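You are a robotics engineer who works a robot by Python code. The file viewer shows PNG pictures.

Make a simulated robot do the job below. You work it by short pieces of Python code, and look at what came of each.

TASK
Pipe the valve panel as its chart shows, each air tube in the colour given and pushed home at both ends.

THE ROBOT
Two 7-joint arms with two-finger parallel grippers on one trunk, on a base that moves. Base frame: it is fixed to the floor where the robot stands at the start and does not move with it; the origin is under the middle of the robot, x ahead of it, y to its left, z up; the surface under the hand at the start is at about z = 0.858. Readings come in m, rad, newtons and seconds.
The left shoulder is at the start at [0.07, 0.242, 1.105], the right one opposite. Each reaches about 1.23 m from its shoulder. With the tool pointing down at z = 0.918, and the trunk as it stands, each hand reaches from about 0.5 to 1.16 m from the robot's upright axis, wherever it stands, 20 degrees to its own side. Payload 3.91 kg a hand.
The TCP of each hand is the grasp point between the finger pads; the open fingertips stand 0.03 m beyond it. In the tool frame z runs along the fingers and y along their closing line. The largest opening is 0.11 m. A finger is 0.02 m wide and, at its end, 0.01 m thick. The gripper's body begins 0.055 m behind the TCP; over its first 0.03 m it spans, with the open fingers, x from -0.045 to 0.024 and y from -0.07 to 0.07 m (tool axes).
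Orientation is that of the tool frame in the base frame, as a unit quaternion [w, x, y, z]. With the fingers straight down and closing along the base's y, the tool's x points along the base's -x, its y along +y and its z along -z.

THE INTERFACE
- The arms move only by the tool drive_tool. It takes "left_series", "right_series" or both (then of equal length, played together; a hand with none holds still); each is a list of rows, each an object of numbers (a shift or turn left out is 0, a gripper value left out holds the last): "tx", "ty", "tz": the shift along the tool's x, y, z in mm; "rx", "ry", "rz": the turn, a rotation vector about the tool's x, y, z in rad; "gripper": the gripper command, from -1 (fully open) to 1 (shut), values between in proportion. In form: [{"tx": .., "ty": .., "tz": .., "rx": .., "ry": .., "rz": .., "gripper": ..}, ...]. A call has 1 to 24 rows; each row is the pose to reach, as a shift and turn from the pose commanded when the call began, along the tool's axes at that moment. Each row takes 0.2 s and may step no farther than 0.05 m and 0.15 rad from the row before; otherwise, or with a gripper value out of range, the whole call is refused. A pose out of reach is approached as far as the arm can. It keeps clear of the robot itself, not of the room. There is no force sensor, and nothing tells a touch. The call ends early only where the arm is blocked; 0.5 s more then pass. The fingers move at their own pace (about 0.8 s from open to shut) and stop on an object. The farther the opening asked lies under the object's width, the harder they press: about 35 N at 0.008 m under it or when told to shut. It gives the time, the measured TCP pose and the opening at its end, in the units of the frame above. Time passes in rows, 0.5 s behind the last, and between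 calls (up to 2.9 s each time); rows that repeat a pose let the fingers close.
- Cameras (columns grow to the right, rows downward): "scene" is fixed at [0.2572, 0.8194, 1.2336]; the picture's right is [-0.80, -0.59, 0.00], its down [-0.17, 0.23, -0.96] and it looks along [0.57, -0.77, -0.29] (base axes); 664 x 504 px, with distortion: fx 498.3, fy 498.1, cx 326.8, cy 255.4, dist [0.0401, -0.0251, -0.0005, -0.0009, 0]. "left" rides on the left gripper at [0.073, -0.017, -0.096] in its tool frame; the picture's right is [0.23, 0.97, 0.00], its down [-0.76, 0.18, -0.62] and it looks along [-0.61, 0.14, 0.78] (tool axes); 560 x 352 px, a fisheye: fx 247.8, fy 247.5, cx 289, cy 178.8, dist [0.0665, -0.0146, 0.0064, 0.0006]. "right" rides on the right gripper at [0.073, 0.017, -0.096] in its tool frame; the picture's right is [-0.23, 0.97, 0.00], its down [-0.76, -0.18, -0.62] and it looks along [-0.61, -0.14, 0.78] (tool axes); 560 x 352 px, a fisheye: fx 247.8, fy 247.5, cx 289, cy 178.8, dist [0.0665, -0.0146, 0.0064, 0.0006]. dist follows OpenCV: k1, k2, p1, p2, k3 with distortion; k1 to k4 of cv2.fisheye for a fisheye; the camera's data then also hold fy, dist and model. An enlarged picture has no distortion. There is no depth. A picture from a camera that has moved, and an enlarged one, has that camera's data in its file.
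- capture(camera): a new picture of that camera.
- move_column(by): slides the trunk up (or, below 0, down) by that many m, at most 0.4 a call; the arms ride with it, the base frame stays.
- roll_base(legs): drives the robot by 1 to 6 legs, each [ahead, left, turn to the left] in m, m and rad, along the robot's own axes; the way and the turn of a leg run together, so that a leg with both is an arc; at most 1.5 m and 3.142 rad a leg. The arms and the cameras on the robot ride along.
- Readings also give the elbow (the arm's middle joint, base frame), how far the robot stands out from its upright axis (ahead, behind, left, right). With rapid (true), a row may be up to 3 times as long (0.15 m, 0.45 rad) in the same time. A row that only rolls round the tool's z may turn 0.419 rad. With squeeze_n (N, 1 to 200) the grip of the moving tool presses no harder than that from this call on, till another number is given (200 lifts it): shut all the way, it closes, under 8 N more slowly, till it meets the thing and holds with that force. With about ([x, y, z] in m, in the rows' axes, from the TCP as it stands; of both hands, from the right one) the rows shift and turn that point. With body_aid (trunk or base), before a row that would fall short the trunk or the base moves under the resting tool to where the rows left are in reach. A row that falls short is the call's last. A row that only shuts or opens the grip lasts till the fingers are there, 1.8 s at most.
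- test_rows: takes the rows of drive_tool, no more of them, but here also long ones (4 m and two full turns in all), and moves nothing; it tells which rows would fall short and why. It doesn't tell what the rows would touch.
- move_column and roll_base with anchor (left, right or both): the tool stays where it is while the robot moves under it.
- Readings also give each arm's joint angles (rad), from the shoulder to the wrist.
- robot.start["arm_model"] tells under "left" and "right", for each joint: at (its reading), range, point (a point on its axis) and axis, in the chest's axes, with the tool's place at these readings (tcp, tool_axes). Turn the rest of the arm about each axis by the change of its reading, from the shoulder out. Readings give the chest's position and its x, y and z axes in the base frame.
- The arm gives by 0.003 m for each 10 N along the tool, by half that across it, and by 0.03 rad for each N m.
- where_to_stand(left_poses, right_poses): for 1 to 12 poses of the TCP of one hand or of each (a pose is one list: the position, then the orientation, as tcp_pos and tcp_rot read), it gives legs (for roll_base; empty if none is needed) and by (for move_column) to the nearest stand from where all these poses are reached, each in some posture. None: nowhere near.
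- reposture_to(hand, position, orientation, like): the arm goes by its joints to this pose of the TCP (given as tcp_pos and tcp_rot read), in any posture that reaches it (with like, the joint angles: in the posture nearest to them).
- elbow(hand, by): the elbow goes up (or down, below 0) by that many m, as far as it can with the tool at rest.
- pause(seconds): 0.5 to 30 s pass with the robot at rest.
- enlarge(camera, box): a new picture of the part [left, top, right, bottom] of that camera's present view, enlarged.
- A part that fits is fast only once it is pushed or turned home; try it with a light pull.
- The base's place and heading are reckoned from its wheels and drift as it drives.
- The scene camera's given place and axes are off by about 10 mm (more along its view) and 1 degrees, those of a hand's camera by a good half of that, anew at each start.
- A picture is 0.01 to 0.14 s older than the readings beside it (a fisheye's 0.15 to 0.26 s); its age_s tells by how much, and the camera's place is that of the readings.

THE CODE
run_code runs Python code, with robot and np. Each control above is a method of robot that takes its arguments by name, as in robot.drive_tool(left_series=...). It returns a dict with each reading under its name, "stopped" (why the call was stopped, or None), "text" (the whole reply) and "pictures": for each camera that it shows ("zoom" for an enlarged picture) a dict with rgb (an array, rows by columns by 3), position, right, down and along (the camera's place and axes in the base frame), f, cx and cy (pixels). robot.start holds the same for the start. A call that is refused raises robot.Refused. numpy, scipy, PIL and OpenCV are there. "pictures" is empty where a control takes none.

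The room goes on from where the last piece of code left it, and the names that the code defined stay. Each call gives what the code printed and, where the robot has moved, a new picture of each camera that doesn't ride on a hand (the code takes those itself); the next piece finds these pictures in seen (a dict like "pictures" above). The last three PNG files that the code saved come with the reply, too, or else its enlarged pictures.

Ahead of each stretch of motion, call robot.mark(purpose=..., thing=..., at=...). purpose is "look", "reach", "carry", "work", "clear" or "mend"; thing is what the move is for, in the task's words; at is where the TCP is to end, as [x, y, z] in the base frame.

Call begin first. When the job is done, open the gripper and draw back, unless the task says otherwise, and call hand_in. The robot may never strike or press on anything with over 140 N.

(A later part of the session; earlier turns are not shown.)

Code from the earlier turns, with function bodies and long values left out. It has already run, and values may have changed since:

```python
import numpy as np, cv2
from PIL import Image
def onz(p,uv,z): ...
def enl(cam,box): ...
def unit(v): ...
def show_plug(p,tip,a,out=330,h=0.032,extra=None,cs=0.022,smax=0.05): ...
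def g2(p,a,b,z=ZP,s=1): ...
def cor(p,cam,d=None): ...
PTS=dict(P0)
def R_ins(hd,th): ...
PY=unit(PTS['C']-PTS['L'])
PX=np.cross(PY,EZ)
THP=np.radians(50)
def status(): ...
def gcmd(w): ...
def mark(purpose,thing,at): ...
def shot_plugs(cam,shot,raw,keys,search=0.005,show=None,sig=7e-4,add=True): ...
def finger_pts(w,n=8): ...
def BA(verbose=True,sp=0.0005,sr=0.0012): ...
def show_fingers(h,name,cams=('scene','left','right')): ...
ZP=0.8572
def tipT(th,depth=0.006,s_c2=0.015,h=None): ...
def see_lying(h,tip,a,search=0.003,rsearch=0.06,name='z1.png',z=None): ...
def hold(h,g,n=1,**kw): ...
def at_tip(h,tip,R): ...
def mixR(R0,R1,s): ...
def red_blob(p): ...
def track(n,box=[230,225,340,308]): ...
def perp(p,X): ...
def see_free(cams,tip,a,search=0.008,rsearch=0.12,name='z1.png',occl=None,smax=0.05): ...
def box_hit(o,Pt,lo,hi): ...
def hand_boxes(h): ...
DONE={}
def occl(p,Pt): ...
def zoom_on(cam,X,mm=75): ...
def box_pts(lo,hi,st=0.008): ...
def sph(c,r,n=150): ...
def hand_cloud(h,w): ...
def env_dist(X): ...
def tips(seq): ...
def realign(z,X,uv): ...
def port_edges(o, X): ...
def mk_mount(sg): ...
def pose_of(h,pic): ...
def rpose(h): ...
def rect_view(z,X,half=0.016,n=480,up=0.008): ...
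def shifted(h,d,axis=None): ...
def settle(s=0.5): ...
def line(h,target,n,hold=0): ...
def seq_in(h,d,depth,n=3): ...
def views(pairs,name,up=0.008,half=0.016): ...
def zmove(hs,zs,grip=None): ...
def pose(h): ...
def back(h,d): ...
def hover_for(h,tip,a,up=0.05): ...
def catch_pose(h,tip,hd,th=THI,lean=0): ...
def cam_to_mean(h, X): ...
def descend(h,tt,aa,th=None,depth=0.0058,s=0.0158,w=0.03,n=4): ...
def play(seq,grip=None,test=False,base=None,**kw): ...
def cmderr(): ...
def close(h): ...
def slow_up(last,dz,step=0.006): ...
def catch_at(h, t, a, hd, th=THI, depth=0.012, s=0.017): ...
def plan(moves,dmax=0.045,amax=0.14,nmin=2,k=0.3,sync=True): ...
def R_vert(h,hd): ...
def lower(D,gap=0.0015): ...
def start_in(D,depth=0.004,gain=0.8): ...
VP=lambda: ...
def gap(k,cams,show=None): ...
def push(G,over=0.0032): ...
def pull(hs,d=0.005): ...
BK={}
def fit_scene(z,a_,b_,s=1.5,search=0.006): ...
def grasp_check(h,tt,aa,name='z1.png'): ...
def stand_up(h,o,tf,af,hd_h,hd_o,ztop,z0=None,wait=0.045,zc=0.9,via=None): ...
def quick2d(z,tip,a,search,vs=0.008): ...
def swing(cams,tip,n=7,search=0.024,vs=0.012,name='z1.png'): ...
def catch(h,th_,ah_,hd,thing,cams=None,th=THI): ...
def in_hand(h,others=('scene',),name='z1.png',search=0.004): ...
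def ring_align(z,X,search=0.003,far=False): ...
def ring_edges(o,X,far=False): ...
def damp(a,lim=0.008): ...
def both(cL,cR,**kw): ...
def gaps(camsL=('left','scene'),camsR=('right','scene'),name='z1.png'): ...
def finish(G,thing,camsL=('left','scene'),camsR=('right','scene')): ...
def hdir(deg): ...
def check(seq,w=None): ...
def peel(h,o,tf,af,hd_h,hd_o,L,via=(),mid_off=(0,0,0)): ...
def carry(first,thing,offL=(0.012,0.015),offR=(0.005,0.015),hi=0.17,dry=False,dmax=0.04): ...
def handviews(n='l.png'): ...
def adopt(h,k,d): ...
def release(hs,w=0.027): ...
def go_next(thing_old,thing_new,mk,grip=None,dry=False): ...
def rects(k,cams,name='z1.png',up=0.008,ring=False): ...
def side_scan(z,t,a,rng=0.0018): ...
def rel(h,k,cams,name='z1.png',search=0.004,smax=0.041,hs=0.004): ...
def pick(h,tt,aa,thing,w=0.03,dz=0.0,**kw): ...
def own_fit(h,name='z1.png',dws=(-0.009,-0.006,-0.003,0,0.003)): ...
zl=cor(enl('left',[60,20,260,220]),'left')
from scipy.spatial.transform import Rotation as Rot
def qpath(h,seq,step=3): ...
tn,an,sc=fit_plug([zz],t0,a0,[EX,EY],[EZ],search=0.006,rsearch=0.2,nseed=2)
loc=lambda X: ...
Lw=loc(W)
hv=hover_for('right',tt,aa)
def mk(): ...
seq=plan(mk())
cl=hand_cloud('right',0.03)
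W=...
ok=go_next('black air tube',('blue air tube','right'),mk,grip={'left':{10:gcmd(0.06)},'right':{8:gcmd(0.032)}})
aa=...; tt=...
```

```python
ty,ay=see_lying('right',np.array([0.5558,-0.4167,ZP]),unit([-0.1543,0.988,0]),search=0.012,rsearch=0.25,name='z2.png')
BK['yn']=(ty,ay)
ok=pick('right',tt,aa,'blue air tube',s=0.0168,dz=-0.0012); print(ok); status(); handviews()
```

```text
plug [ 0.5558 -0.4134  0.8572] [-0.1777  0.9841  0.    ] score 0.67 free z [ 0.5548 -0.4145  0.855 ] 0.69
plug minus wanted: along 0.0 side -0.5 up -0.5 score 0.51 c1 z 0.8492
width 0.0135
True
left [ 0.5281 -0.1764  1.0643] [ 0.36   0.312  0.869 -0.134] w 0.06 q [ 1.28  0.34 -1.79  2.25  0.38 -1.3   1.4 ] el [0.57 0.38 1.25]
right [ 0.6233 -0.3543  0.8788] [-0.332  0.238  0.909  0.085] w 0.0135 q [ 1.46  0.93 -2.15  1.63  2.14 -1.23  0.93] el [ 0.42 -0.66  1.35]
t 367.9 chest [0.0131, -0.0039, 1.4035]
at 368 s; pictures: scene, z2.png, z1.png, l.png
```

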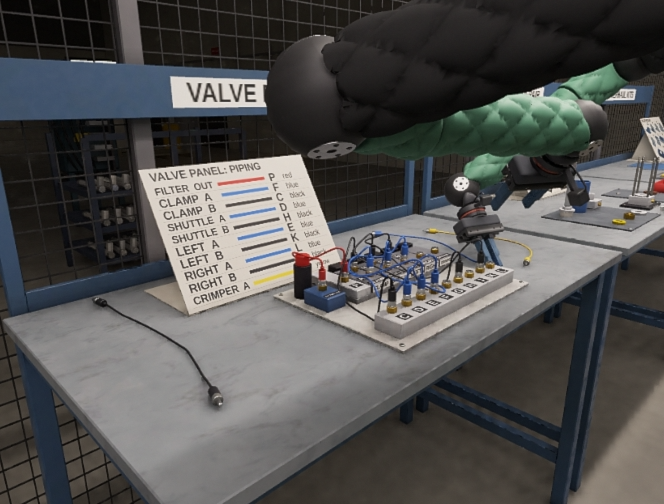

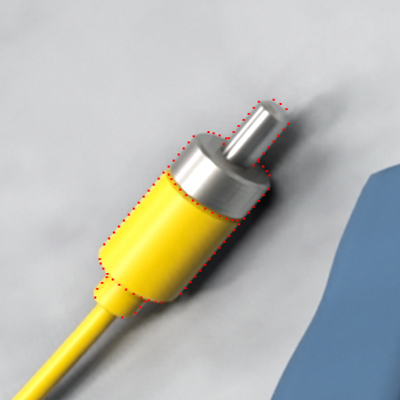

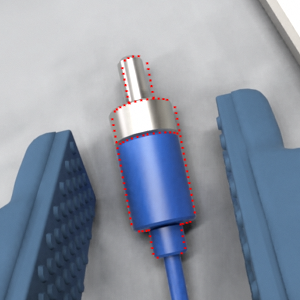

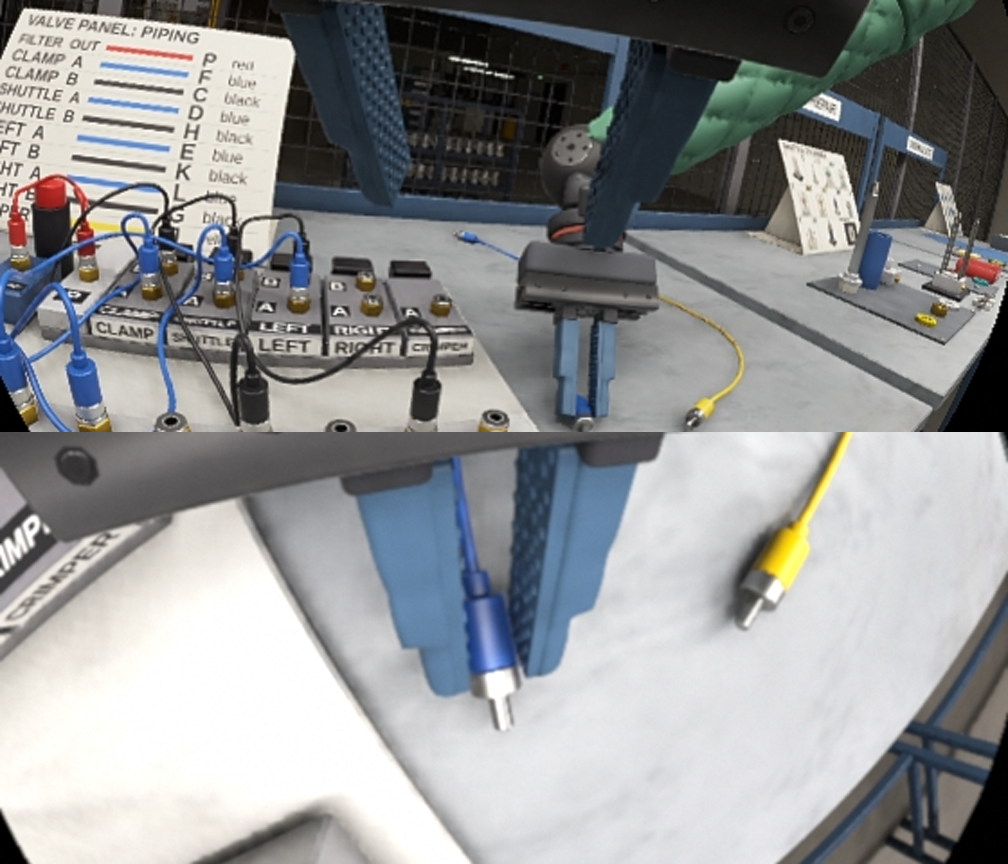

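```python
p,R=pose('right'); Rh=R_ins(-PY,THP)
w=[(p+[0.003,-0.008,0.045],R),at_tip('right',np.array([0.575,-0.39,1.03]),mixR(R,Rh,0.5)),at_tip('right',np.array([0.555,-0.41,1.172]),Rh)]
seq=plan({'right':w},dmax=0.04); check(seq); tips(seq); print(play(seq,test=True)); qpath('right',seq)
for hx,hd in ((0.74,10),(0.74,25),(0.78,15),(0.78,30)):
    cp=catch_pose('left',[hx,-0.43,0.90],hdir(hd)); s2=plan({'left':[catch_pose('left',[0.62,-0.36,1.0],hdir(hd)),cp]}); print(hx,hd); check({'left':s2['left'],'right':[seq['right'][-1]]}); print(play(s2,test=True))
```

```text
n 26 {'rtable': (-0.0, 0), 'rblocks': (0.007, 0), 'rports': (0.036, 0), 'hands': (0.141, 1), 'arms': (0.215, 0)} end elbows {'left': array([0.53, 0.4 , 1.16]), 'right': array([ 0.08, -0.79,  1.41])}
boot span [0.289 0.286 0.28  0.27  0.261 0.252 0.244 0.237 0.231 0.226 0.222 0.219 0.217 0.217 0.218 0.221 0.226 0.232 0.24  0.248 0.256 0.262 0.267 0.27
 0.271 0.271]
every row is in reach
0 [ 1.38  0.94 -2.04  1.61  2.09 -1.29  0.95] 0.0 [ 0.41 -0.66  1.32] 0.52
3 [ 1.29  1.   -1.85  1.64  2.02 -1.4   1.01] 0.0 [ 0.38 -0.68  1.3 ] 0.61
6 [ 1.28  1.09 -1.72  1.77  1.91 -1.41  0.86] 0.0 [ 0.34 -0.71  1.31] 0.6
9 [ 1.27  1.21 -1.62  1.91  1.81 -1.33  0.57] 0.0 [ 0.29 -0.74  1.33] 0.6
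12 [ 1.24  1.33 -1.53  2.02  1.78 -1.22  0.23] 0.0 [ 0.23 -0.76  1.35] 0.49
15 [ 1.22  1.45 -1.45  2.1   1.86 -1.09 -0.17] 0.0 [ 0.17 -0.78  1.37] 0.41
18 [ 1.2   1.55 -1.39  2.14  2.03 -0.99 -0.64] 0.0 [ 0.12 -0.79  1.39] 0.37
21 [ 1.21  1.62 -1.37  2.15  2.23 -0.96 -1.05] 0.0 [ 0.09 -0.79  1.4 ] 0.36
24 [ 1.22  1.63 -1.37  2.15  2.3  -0.96 -1.19] 0.0 [ 0.08 -0.79  1.41] 0.37
25 [ 1.22  1.63 -1.37  2.15  2.3  -0.96 -1.19] 0.0 [ 0.08 -0.79  1.41] 0.37
0.74 10
n 13 {'ljm': (0.241, 12), 'hands': (0.023, 8), 'arms': (0.019, 8)} end elbows {'left': array([0.53, 0.11, 1.15]), 'right': array([ 0.08, -0.79,  1.4 ])}
left hand would fall short: row 9, 10, 11, 12, 13 (row 9: the arm would meet the other arm; short by 0.018 m and 0.0 rad; the last pose is in reach with the trunk moved by -0.2 m; with body_aid the robot looks for a place from which the rows are in reach)
0.74 25
n 13 {'hands': (0.046, 6), 'arms': (0.046, 8)} end elbows {'left': array([0.54, 0.15, 1.15]), 'right': array([ 0.08, -0.79,  1.4 ])}
left hand would fall short: row 9, 10, 11, 12, 13 (row 9: the arm would meet the other arm; short by 0.031 m and 0.0 rad; the last pose is in reach with the trunk moved by -0.2 m; with body_aid the robot looks for a place from which the rows are in reach)
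0.78 15
n 14 {'ljm': (0.249, 13), 'hands': (0.03, 8), 'arms': (0.025, 8)} end elbows {'left': array([0.54, 0.12, 1.15]), 'right': array([ 0.08, -0.79,  1.4 ])}
left hand would fall short: row 9, 10, 11, 12, 13, 14 (row 9: the arm would meet the other arm; short by 0.016 m and 0.0 rad; the last pose is in reach with the trunk moved by -0.2 m; with body_aid the robot looks for a place from which the rows are in reach)
0.78 30
n 14 {'hands': (0.052, 7), 'arms': (0.055, 8)} end elbows {'left': array([0.55, 0.15, 1.16]), 'right': array([ 0.08, -0.79,  1.4 ])}
left hand would fall short: row 9, 10, 11, 12, 13, 14 (row 9: the arm would meet the other arm; short by 0.027 m and 0.0 rad; the last pose is in reach with the trunk moved by -0.2 m; with body_aid the robot looks for a place from which the rows are in reach)
at 368 s; pictures: scene
```

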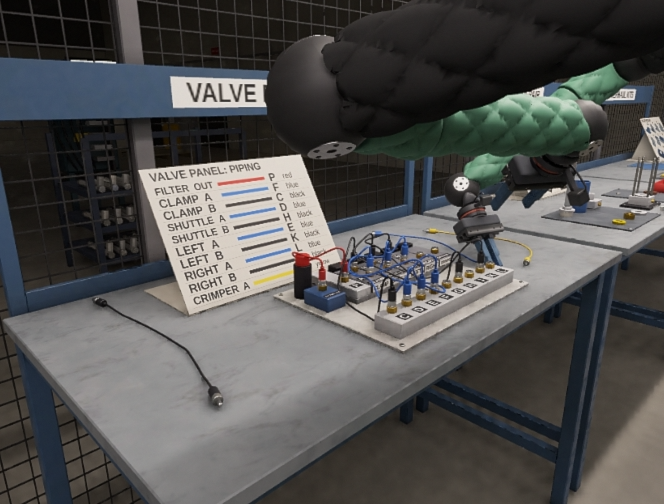

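```python
w=[(p+[0.003,-0.008,0.045],R),at_tip('right',np.array([0.59,-0.39,1.03]),mixR(R,Rh,0.5)),at_tip('right',np.array([0.585,-0.415,1.172]),Rh)]
seq=plan({'right':w},dmax=0.04); check(seq); t=play(seq,test=True); print(t)
if 'every row' in t:
    mark('carry','blue air tube',w[-1][0]); play(seq); settle(); status()
    zl=zoom_on('left',np.array([0.8,-0.43,ZP]),300); Image.fromarray(zl['rgb']).resize((int(zl['rgb'].shape[1]*1.5),int(zl['rgb'].shape[0]*1.5))).save('zl.png'); handviews()
```

```text
n 26 {'rtable': (-0.0, 0), 'rblocks': (0.007, 0), 'rports': (0.036, 0), 'hands': (0.141, 1), 'arms': (0.215, 0)} end elbows {'left': array([0.53, 0.4 , 1.16]), 'right': array([ 0.1 , -0.79,  1.4 ])}
every row is in reach
left [ 0.5282 -0.1765  1.0642] [ 0.36   0.312  0.869 -0.134] w 0.06 q [ 1.28  0.34 -1.79  2.24  0.38 -1.29  1.4 ] el [0.57 0.39 1.25]
right [ 0.581  -0.4373  1.2155] [ 0.32  -0.582  0.695  0.274] w 0.0134 q [ 1.63  1.59 -1.76  2.1   2.29 -0.99 -1.18] el [ 0.1  -0.78  1.4 ]
t 374.7 chest [0.0098, -0.0074, 1.4057]
at 375 s; pictures: scene, zl.png, l.png
```

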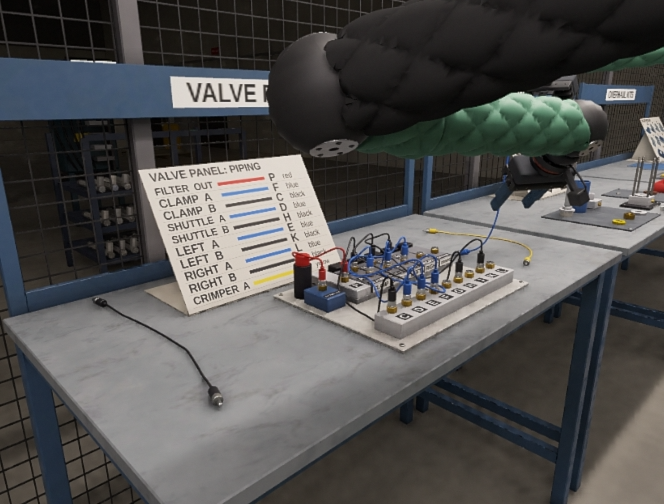

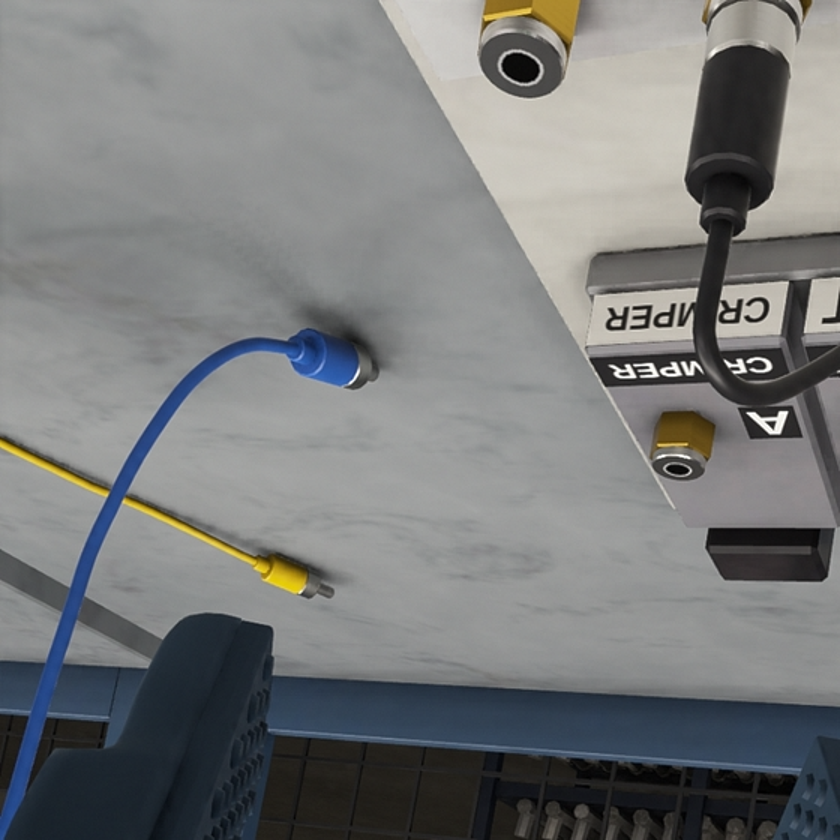

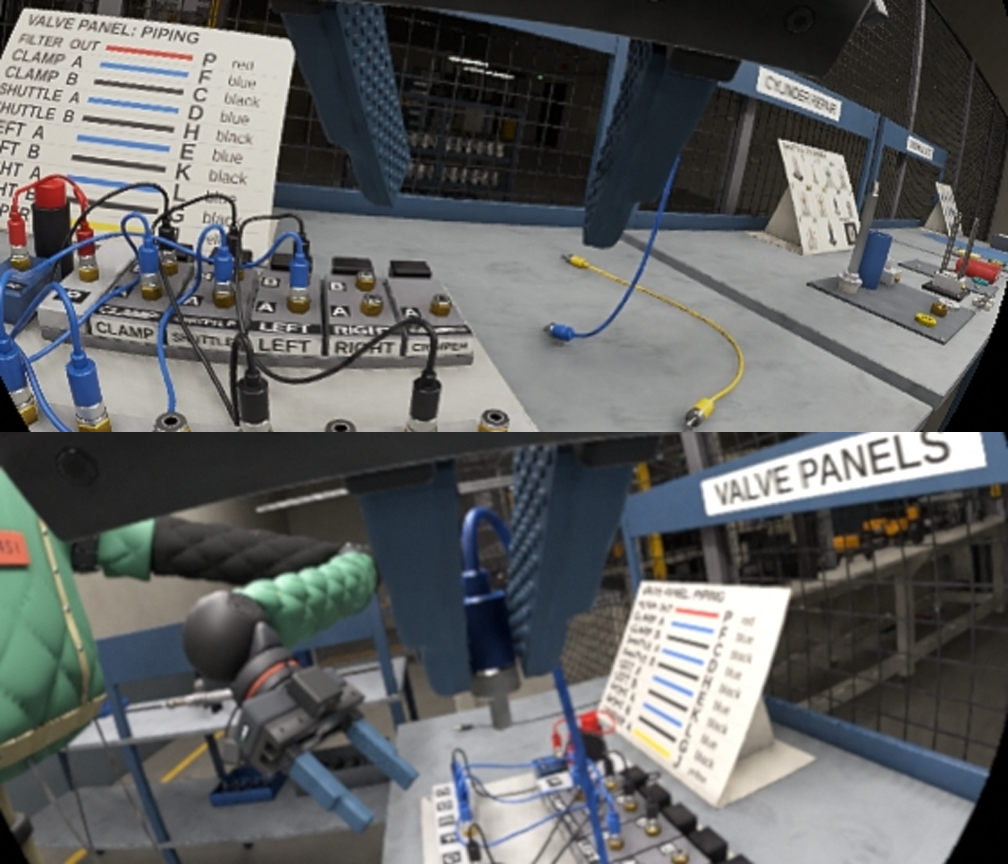

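```python
tf=onz(zl,np.array([(377,373)])/1.5,0.854)[0]; rf=onz(zl,np.array([(305,349)])/1.5,0.868)[0]; af=unit((tf-rf)*[1,1,0]); print(tf,rf,af,np.linalg.norm(tf-rf))
print('y far',g2(zl,(331,593),(266,567),ZP,1.5))
hdL=hdir(10)
seq,hang=stand_up('right','left',tf,af,-PY,hdL,1.282,z0=1.185,via=[catch_pose('left',[0.60,-0.33,1.0],hdir(20))])
print(hang); check(seq); print(play(seq,test=True))
for i in range(0,len(seq['left'])): print(i,np.round(seq['left'][i][0],3),np.round(seq['right'][i][0],3))
```

```text
[ 0.7366 -0.4115  0.854 ] [ 0.6986 -0.4081  0.868 ] [ 0.9961 -0.0885 -0.    ] 0.04069879279115447
y far (array([ 0.9096, -0.5816,  0.8572]), array([0.9391, 0.3438, 0.    ]))
[ 0.7227 -0.4103  0.854 ]
n 28 {'hands': (0.131, 5), 'arms': (0.155, 8)} end elbows {'left': array([0.51, 0.16, 1.1 ]), 'right': array([ 0.23, -0.77,  1.36])}
every row is in reach
0 [ 0.53  -0.179  1.065] [ 0.583 -0.437  1.215]
1 [ 0.534 -0.198  1.064] [ 0.59  -0.438  1.216]
2 [ 0.544 -0.232  1.062] [ 0.605 -0.44   1.217]
3 [ 0.558 -0.268  1.057] [ 0.622 -0.442  1.219]
4 [ 0.574 -0.3    1.05 ] [ 0.64  -0.444  1.221]
5 [ 0.591 -0.326  1.042] [ 0.657 -0.446  1.222]
6 [ 0.61  -0.349  1.025] [ 0.674 -0.448  1.224]
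7 [ 0.632 -0.368  0.998] [ 0.692 -0.45   1.225]
8 [ 0.652 -0.381  0.972] [ 0.706 -0.452  1.227]
9 [ 0.663 -0.387  0.957] [ 0.714 -0.453  1.228]
10 [ 0.665 -0.388  0.954] [ 0.715 -0.453  1.228]
at 375 s; pictures: scene
```

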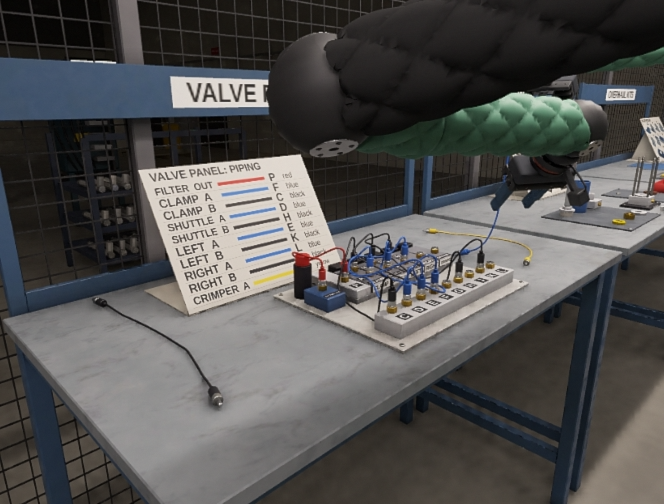

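```python
cw=catch_pose('left',np.array([hang[0],hang[1],0.91])+0.045*unit(hdL),hdL)
sl=plan({'left':[catch_pose('left',[0.60,-0.33,1.0],hdir(20)),cw]},dmax=0.04,nmin=25)['left']
seq['left']=sl; check(seq); t=play(seq,test=True); print(t)
if 'every row' in t:
    mark('carry','blue air tube',seq['right'][-1][0]); play(seq); settle(2.0); status()
    th_,ah_=swing(['scene','left'],[hang[0],hang[1],0.9],n=5); handviews()
```

```text
n 28 {'hands': (0.179, 14), 'arms': (0.189, 18)} end elbows {'left': array([0.52, 0.16, 1.11]), 'right': array([ 0.23, -0.77,  1.36])}
every row is in reach
left [ 0.6664 -0.388   0.9534] [ 0.378  0.161  0.909 -0.066] w 0.06 q [ 1.16 -0.09 -1.75  1.53  0.35 -1.31  1.52] el [0.56 0.16 1.18]
right [ 0.7141 -0.454   1.325 ] [ 0.325 -0.585  0.693  0.269] w 0.0134 q [ 1.84  1.38 -1.78  1.82  2.38 -1.14 -1.12] el [ 0.21 -0.77  1.44]
t 383.0 chest [0.0127, -0.0094, 1.4033]
scene lat [-7.1 -7.1 -7.1 -7.1 -7.1] vert [-3.6 -3.6 -3.6 -3.6 -3.6] sc [0.63 0.63 0.63 0.63 0.63]
left lat [8.1 8.1 8.  8.1 8.1] vert [-3.2 -3.2 -3.2 -3.2 -3.2] sc [0.51 0.5  0.51 0.51 0.51]
mean tip [ 0.7362 -0.4221  0.9   ] [ 0.0531  0.0203 -0.9984] [0.2 0.2]
at 383 s; pictures: scene, z1.png, l.png
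```

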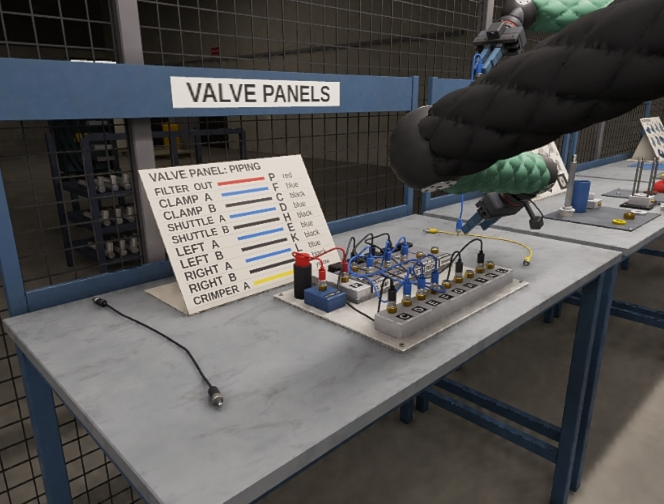

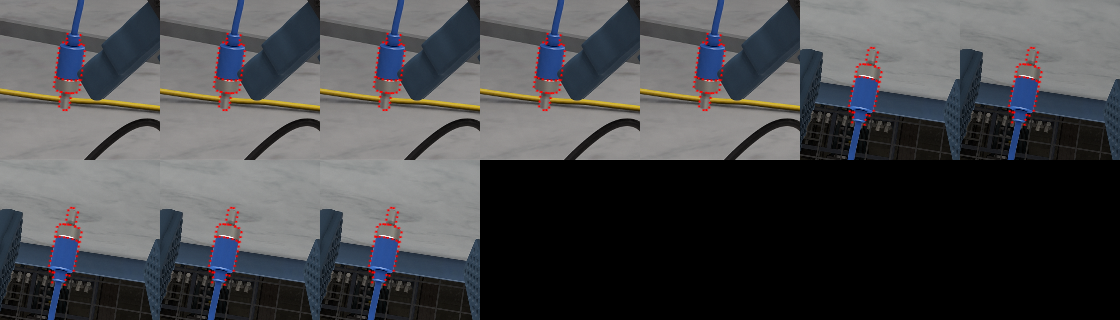

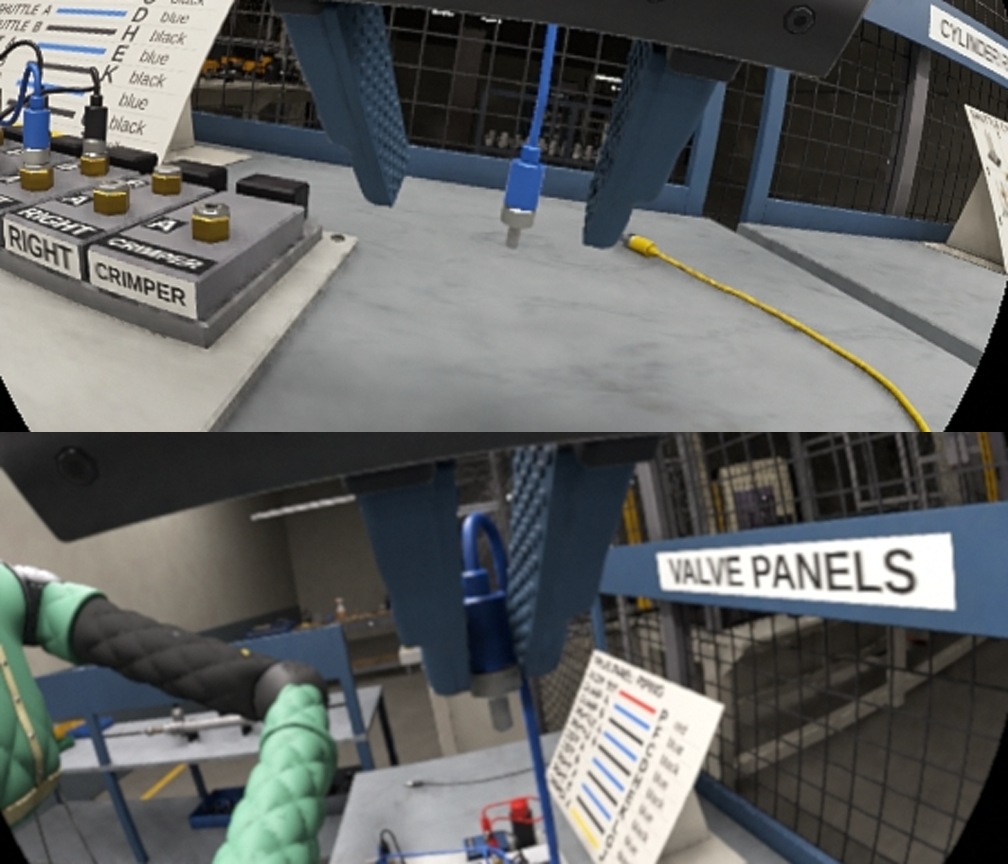

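```python
th_,ah_=see_free(['left','scene'],th_,ah_,search=0.002,rsearch=0,occl=occl)
ok=catch('left',th_,ah_,hdL,'blue air tube'); print(ok)
if ok:
    in_hand('left',['scene'],name='z1.png'); in_hand('right',['scene'],name='z2.png')
```

```text
view scores [np.float64(0.57), np.float64(0.65)] tri res mm [0. 0.]
plug [ 0.7363 -0.4222  0.8997] [ 0.0533  0.018  -0.9984] 0.64
n 5 {'hands': (0.206, 4), 'arms': (0.202, 4)} end elbows {'left': array([0.54, 0.12, 1.15]), 'right': array([ 0.22, -0.78,  1.41])}
view scores [np.float64(0.54), np.float64(0.62)] tri res mm [0.2 0.2]
plug [ 0.7347 -0.4228  0.8994] [ 0.0512  0.0126 -0.9986] 0.59
off: toward hand -1.0 side -1.3 up 0.2
width 0.0136
True
   scene shift [-1.4  2.4] turn 0.9 0.58
left [17.78 -1.54 43.67] was [19.5 -1.8 43.1] ang 44.9 0.2 0.51
   scene shift [0.  0.5] turn 0.0 0.62
right [17.73 -0.41 45.83] was [17.5 -0.2 45.6] ang 50.2 -0.1 0.63
at 386 s; pictures: scene, z3.png, z1.png, z2.png
```

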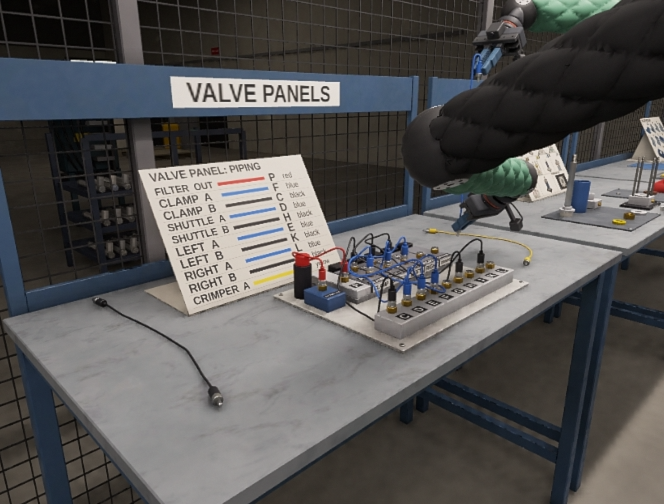

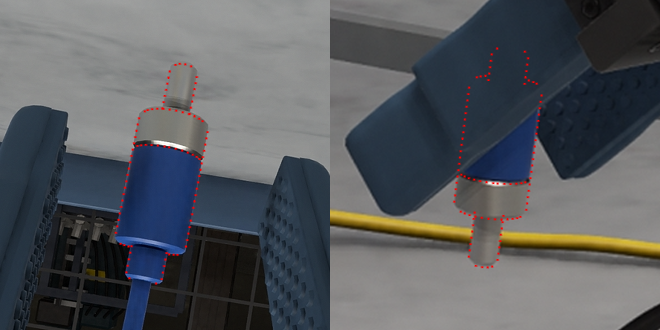

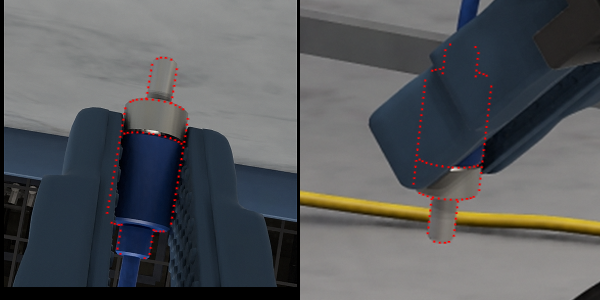

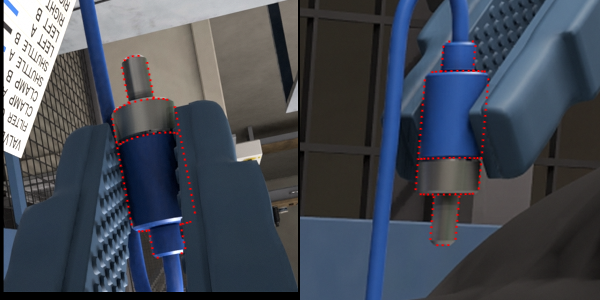

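```python
kL,kR='L','RA'
RR=R_vert('right',-PY); RL=R_vert('left',-PX)
wL=[at_tip('left',np.array([0.665,-0.375,0.985]),mixR(pose('left')[1],RL,0.5)),at_tip('left',PTS[kL]+[0.012,-0.01,0.125],RL),at_tip('left',PTS[kL]+[0.003,0,0.05],RL),at_tip('left',PTS[kL]+[0,0,0.007],RL)]
wR=[at_tip('right',np.array([0.74,-0.39,1.26]),RR),at_tip('right',PTS[kR]+[0.012,0.0,0.21],RR),at_tip('right',PTS[kR]+[0.003,0.003,0.065],RR),at_tip('right',PTS[kR]+[0,0,0.007],RR)]
seq=plan({'left':wL,'right':wR},dmax=0.04); check(seq); tips(seq); print(play(seq,test=True))
```

```text
n 24 {'lblocks': (0.032, 23), 'lports': (0.015, 20), 'rblocks': (0.03, 23), 'rports': (0.023, 23), 'hands': (0.076, 23), 'arms': (0.118, 23)} end elbows {'left': array([0.54, 0.27, 1.13]), 'right': array([ 0.33, -0.69,  1.2 ])}
boot span [0.381 0.377 0.369 0.354 0.333 0.31  0.29  0.274 0.257 0.239 0.221 0.206 0.194 0.183 0.175 0.169 0.165 0.162 0.16  0.16  0.16  0.159 0.159 0.159]
every row is in reach
at 386 s; pictures: scene
```

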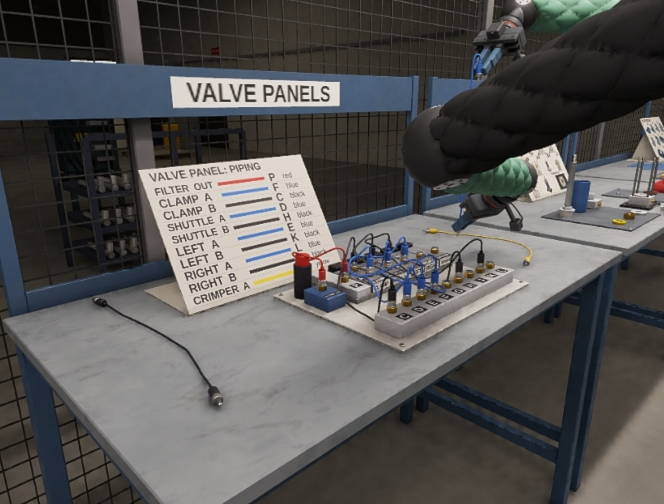

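```python
mark('carry','blue air tube',wR[-1][0]); play(seq); settle(); status(); handviews()
(dL,aL),(dR,aR)=both(['left','scene'],['right','scene','left'],search=0.006)
```

```text
left [ 0.5765 -0.2452  0.9512] [ 0.381  0.082  0.92  -0.033] w 0.0136 q [ 1.1   0.11 -1.8   1.9   0.25 -1.6   1.72] el [0.55 0.27 1.15]
right [ 0.7441 -0.25    0.9523] [ 0.326 -0.582  0.692  0.274] w 0.0134 q [ 1.32  1.01 -1.87  1.73  2.33 -0.53 -1.34] el [ 0.38 -0.68  1.32]
t 391.4 chest [0.0138, -0.0057, 1.4064]
  left/L hole 1.14 [-1.5  1.5] ring 0.74 [-1.5  1.5] plug 0.56 side 0.71 (-1.2) shift [-1.6  0.3] 
  scene/L hole 0.42 [-0.   0.1] ring 0.64 [-0.1  0.1] plug 0.62 side 0.68 (0.0) shift [1.7 0.2] 
left L tip-port mm [0.84 0.71 7.97] res [0.22 0.25] | joint [0.7  0.73 7.56] axis [-0.008  0.008] | pred [ 3.2 -1.1  7.2] views 2
  right/RA hole 1.03 [0.2 0.4] ring 0.64 [0.2 0.3] plug 0.56 side 0.59 (-0.0) shift [-0.  0.] 
  scene/RA hole 0.74 [-0.1 -0. ] ring 0.51 [-0.3 -0.2] plug 0.60 side 0.70 (-0.0) shift [ 1.  -0.9] 
  left/RA hole 0.15 [-2.4  1. ] ring 0.00 [0. 0.] plug 0.00 side 0.00 (0.0) shift [-6. -6.] DROPPED
right RA tip-port mm [-0.52 -0.97  8.58] res [0.24 0.04] | joint [-0.58 -1.04  8.39] axis [-0.     0.012] | pred [-0.1  0.3  7.9] views 2
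at 391 s; pictures: scene, l.png, z1.png
```

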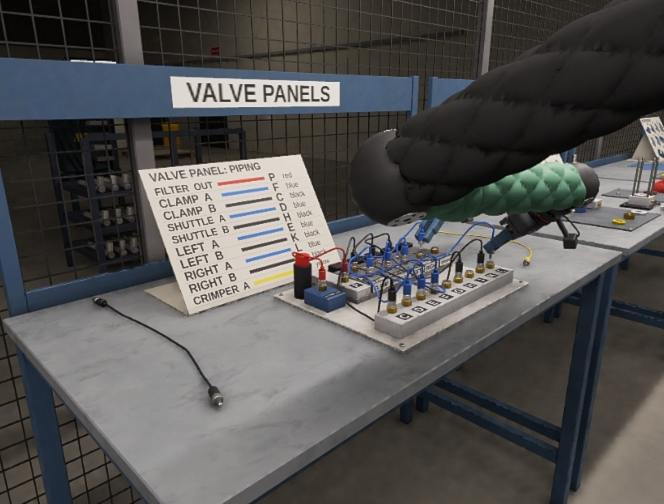

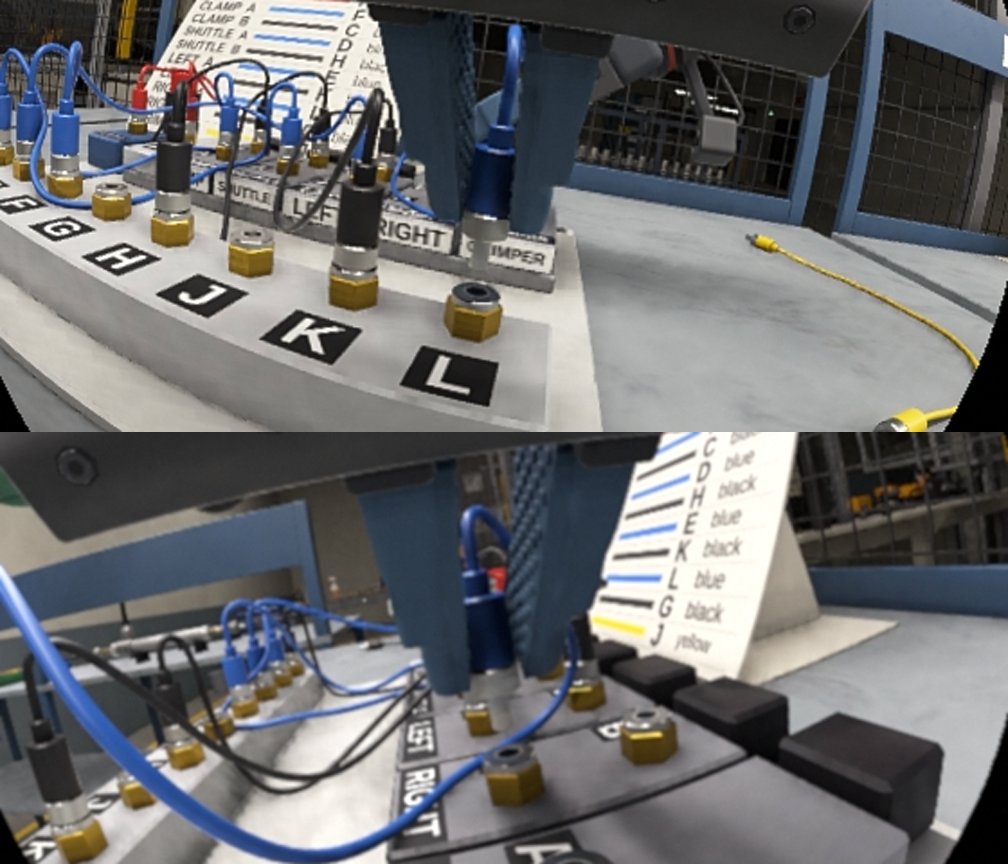

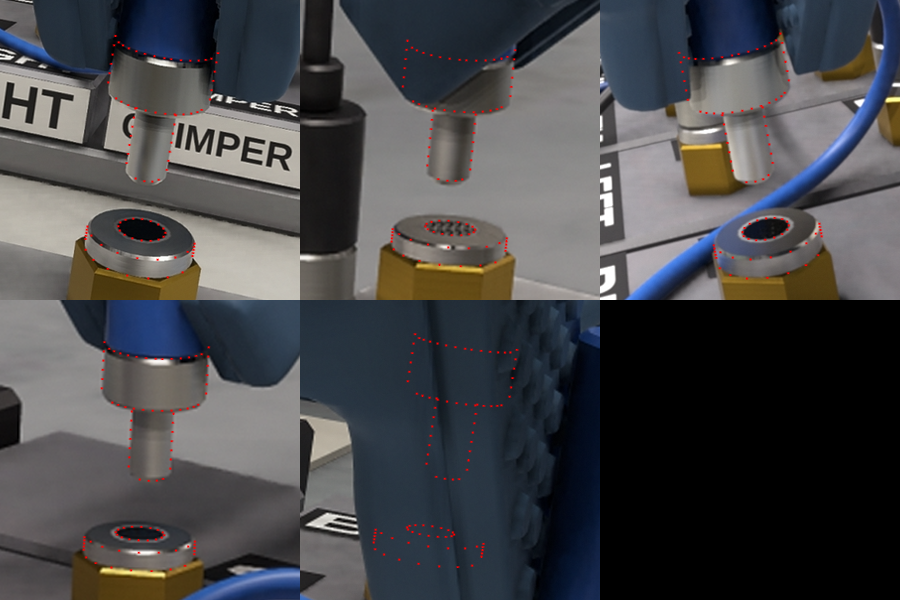

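```python
adopt('left',kL,dL); adopt('right',kR,dR)
lower({'left':(dL,None),'right':(dR,None)},gap=0.002)
(dL,aL),(dR,aR)=both(['left','scene'],['right','scene'],hs=0.003,search=0.003); handviews()
```

```text
left TT [ 0.0191 -0.0001  0.0413]
right TT [ 0.0181 -0.0002  0.0444]
  left/L hole 0.63 [-1.7 -0.9] ring 0.69 [-1.7 -0.7] plug 0.60 side 0.76 (0.0) shift [-0.5  0.3] 
  scene/L hole 0.46 [0.3 0.3] ring 0.65 [-0.1  0. ] plug 0.61 side 0.66 (0.0) shift [-1.4  0.9] 
left L tip-port mm [-0.25  0.41  1.25] res [0.02 0.24] | joint [-0.23  0.32  1.  ] axis [ 0.006 -0.009] | pred [-1.6 -0.1  2. ] views 2
  right/RA hole 0.88 [ 0.4 -1.5] ring 0.66 [ 0.4 -1.6] plug 0.59 side 0.67 (0.0) shift [ 0.2 -0.5] 
  scene/RA hole 0.75 [-0.1 -0.1] ring 0.54 [-0.3 -0.2] plug 0.59 side 0.65 (0.0) shift [-0.4 -0.6] 
right RA tip-port mm [0.13 0.08 1.93] res [0.17 0.01] | joint [0.15 0.32 1.83] axis [0.    0.018] | pred [-0.2 -0.2  1.3] views 2
at 393 s; pictures: scene, z1.png, l.png
```

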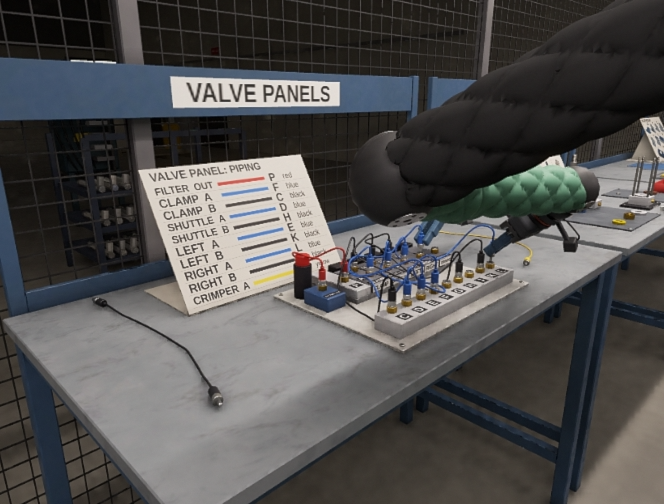

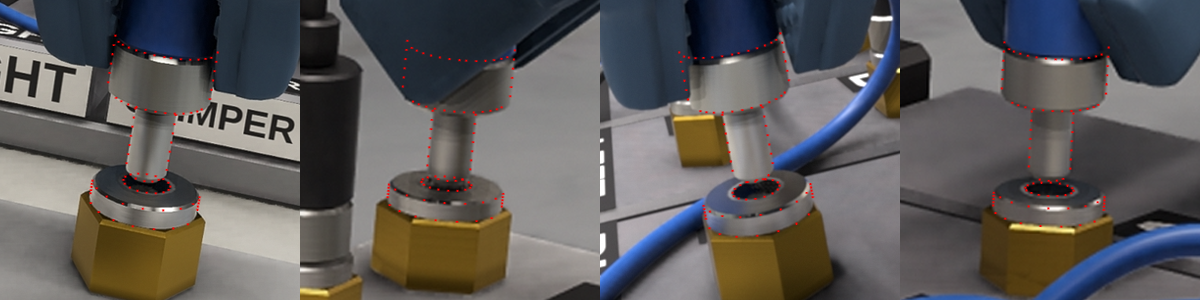

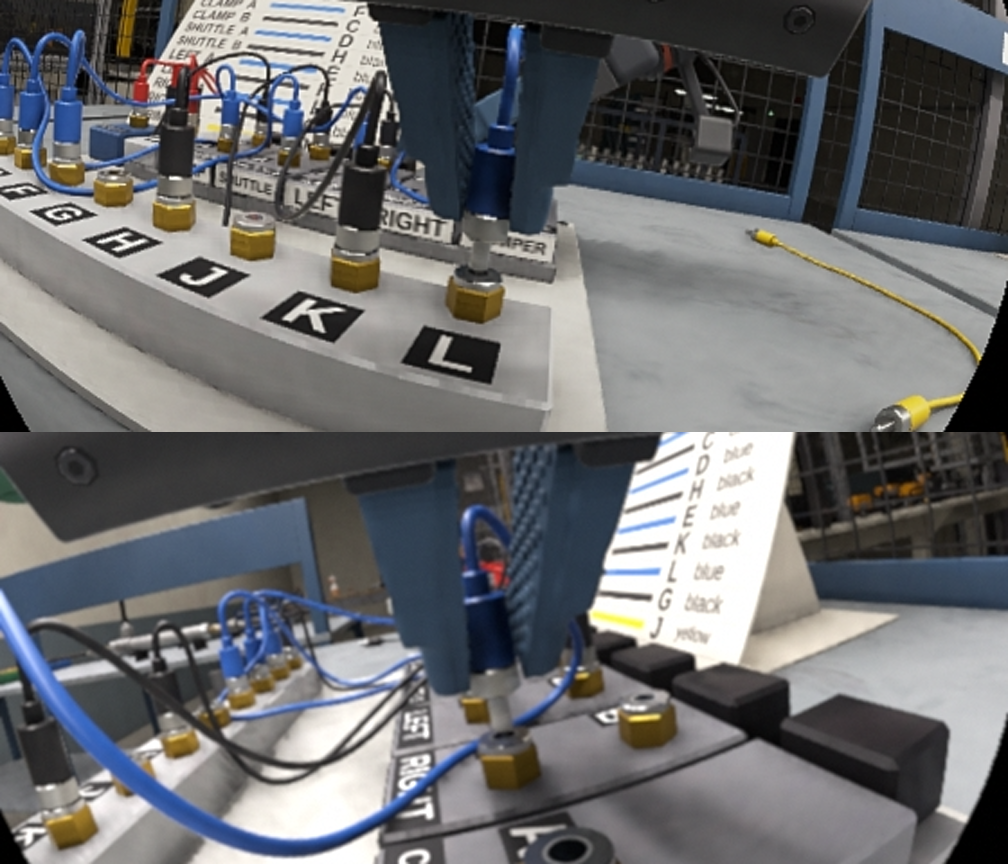

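```python
mark('work','blue air tube',pose('right')[0]-[0,0,0.014]); start_in({'left':dL,'right':dR})
G=gaps(camsR=('right',)); print(G)
if max(G.values())<0.0102:
    G=finish(G,'blue air tube',camsL=('left',),camsR=('right',)); print(G)
handviews()
```

```text
L [('left', 8.6, 0.52, 0.61), ('scene', 9.0, 0.58, 0.61)]
RA [('right', 8.3, 0.56, 0.67)]
{'left': 0.008800000000000004, 'right': 0.008300000000000005}
L [('left', 0.2, 0.66, 0.76)]
RA [('right', -0.1, 0.66, 0.73)]
L [('left', 0.3, 0.69, 0.74)]
RA [('right', 0.0, 0.66, 0.72)]
{'left': 0.00030000000000000057, 'right': 4.336808689942018e-19}
at 398 s; pictures: scene, z1.png, z2.png, l.png
```

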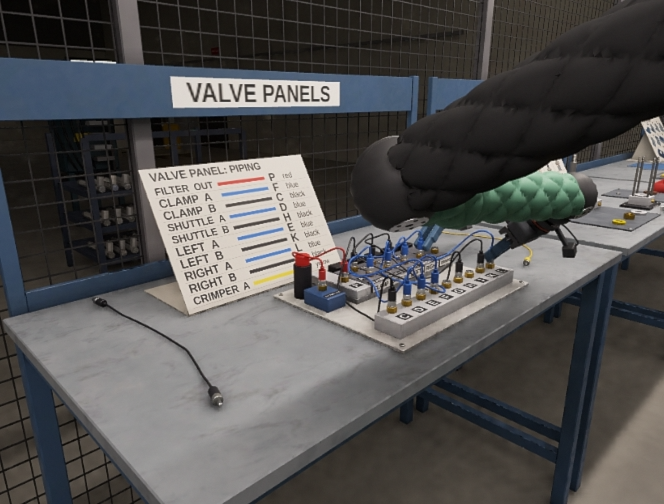

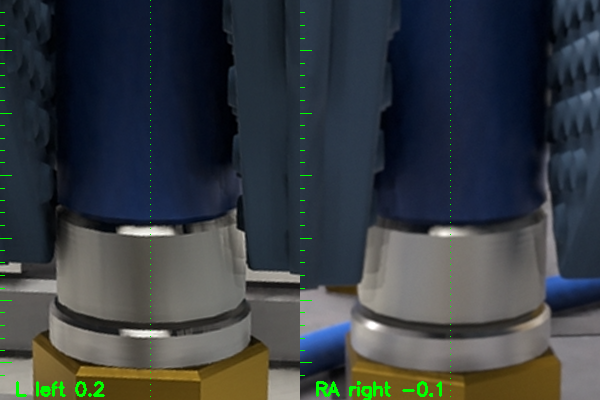

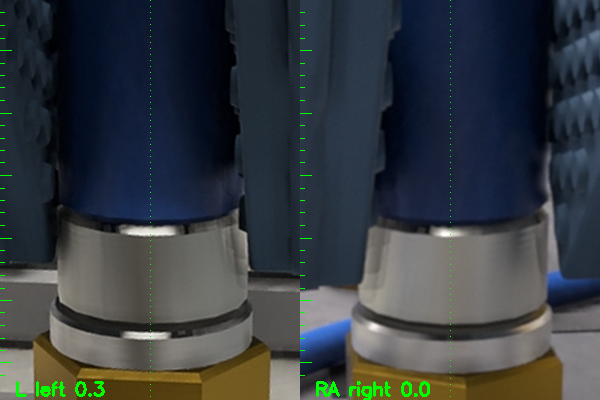

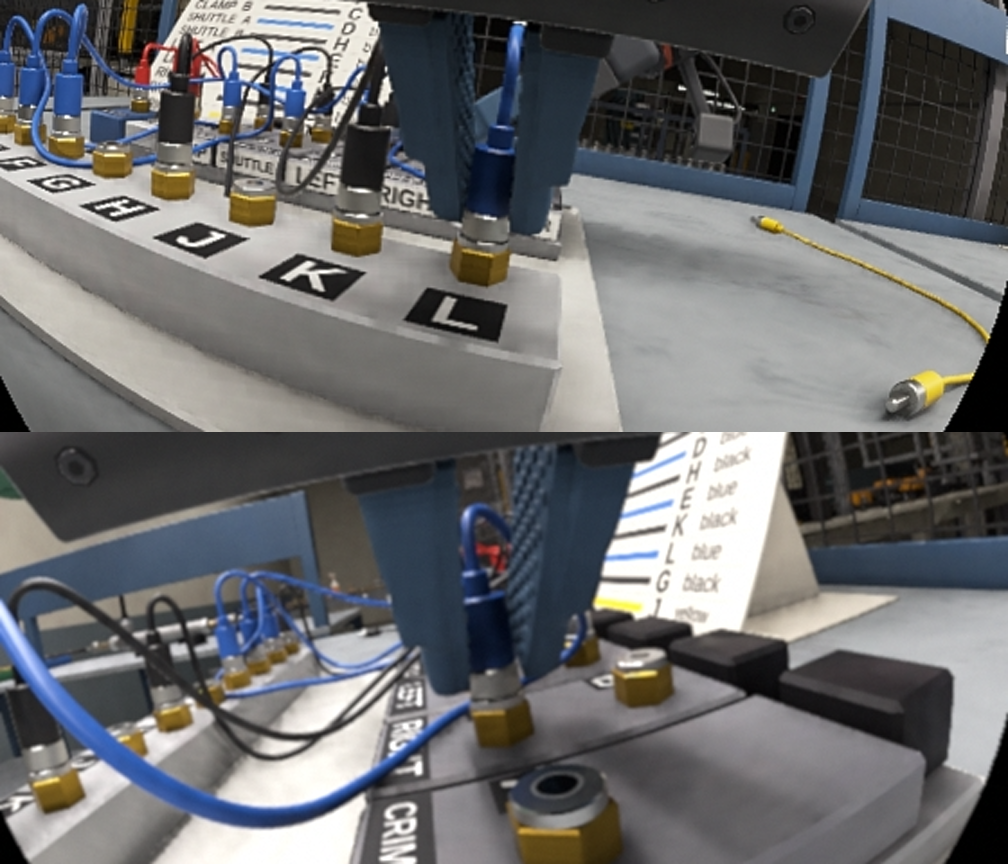

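```python
DONE.update(['L','RA']) if isinstance(DONE,set) else print(DONE)
print(DONE)
z=cor(enl('scene',[50,270,310,440]),'scene')
tt,aa,sc,zz=fit_scene(z,(642,568),(608,497)); print(tt,aa,sc,BK['k3n']); Image.fromarray(show_plug(zz,tt,aa,400)).save('z1.png')
hv=hover_for('left',tt,aa); print(hv)
R0=pose('left')[1]; print(Rot.from_matrix(R0.T@hv[1]).as_rotvec())
def mk():
    bL=back('left',0.08); bR=back('right',0.08); cw=catch_pose('right',[0.80,0.03,1.05],-PY)
    return {'left':[bL,(np.array([0.55,-0.03,1.08]),mixR(bL[1],hv[1],0.25)),(np.array([0.68,0.30,1.06]),mixR(bL[1],hv[1],0.75)),hv],'right':[bR,(np.array([0.755,-0.27,1.07]),mixR(bR[1],cw[1],0.3)),(np.array([0.785,-0.08,1.10]),mixR(bR[1],cw[1],0.75)),cw]}
go_next('blue air tube',('black air tube','left'),mk,dry=True); qpath('left',plan(mk()))
```

```text
{'FO': 'red', 'P': 'red', 'F': 'blue', 'CLA': 'blue', 'C': 'black', 'CLB': 'black', 'D': 'blue', 'SHA': 'blue', 'H': 'black', 'SHB': 'black', 'E': 'blue', 'LA': 'blue', 'K': 'black', 'LB': 'black'}
{'FO': 'red', 'P': 'red', 'F': 'blue', 'CLA': 'blue', 'C': 'black', 'CLB': 'black', 'D': 'blue', 'SHA': 'blue', 'H': 'black', 'SHB': 'black', 'E': 'blue', 'LA': 'blue', 'K': 'black', 'LB': 'black'}
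[0.7185 0.4302 0.8572] [-0.8878  0.4603  0.    ] 0.5438488784147756 (array([0.7215, 0.4308, 0.8572]), array([-0.8849,  0.4658,  0.    ]))
(array([0.7561, 0.4127, 0.9312]), array([[-0.6801,  0.4603, -0.5707],
       [ 0.3526,  0.8878,  0.2958],
       [ 0.6428, -0.    , -0.766 ]]))
[0.0162 1.4654 0.3343]
n 33 {'lblocks': (0.014, 0), 'lports': (0.005, 0), 'ljm': (0.222, 13), 'rblocks': (0.011, 0), 'rports': (0.007, 0), 'hands': (0.074, 0), 'arms': (0.125, 0)} end elbows {'left': array([0.49, 0.57, 1.33]), 'right': array([ 0.5 , -0.54,  1.22])}
every row is in reach
0 [ 1.08  0.11 -1.8   1.87  0.24 -1.57  1.72] 0.0 [0.55 0.26 1.14] 0.44
3 [ 1.05  0.12 -1.77  1.92  0.22 -1.62  1.69] 0.0 [0.54 0.26 1.13] 0.39
6 [ 1.06  0.12 -1.74  2.03  0.24 -1.73  1.69] 0.0 [0.54 0.26 1.13] 0.27
9 [ 1.17  0.26 -1.67  2.17  0.52 -1.72  1.65] 0.0 [0.56 0.34 1.19] 0.29
12 [ 1.3   0.51 -1.66  2.29  0.81 -1.59  1.54] 0.0 [0.55 0.47 1.27] 0.22
15 [ 1.38  0.72 -1.68  2.26  1.09 -1.47  1.29] 0.0 [0.5  0.56 1.32] 0.25
18 [ 1.43  0.87 -1.7   2.13  1.35 -1.48  0.94] 0.0 [0.45 0.62 1.35] 0.38
21 [ 1.47  0.92 -1.75  1.93  1.53 -1.58  0.63] 0.0 [0.43 0.64 1.36] 0.43
24 [ 1.49  0.89 -1.85  1.69  1.63 -1.68  0.39] 0.0 [0.44 0.63 1.37] 0.32
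27 [ 1.44  0.79 -1.94  1.45  1.65 -1.72  0.2 ] 0.0 [0.47 0.6  1.34] 0.29
30 [ 1.42  0.74 -1.97  1.34  1.66 -1.74  0.12] 0.0 [0.49 0.58 1.33] 0.27
32 [ 1.41  0.74 -1.98  1.33  1.67 -1.74  0.12] 0.0 [0.49 0.57 1.33] 0.27
at 398 s; pictures: scene, z1.png
```

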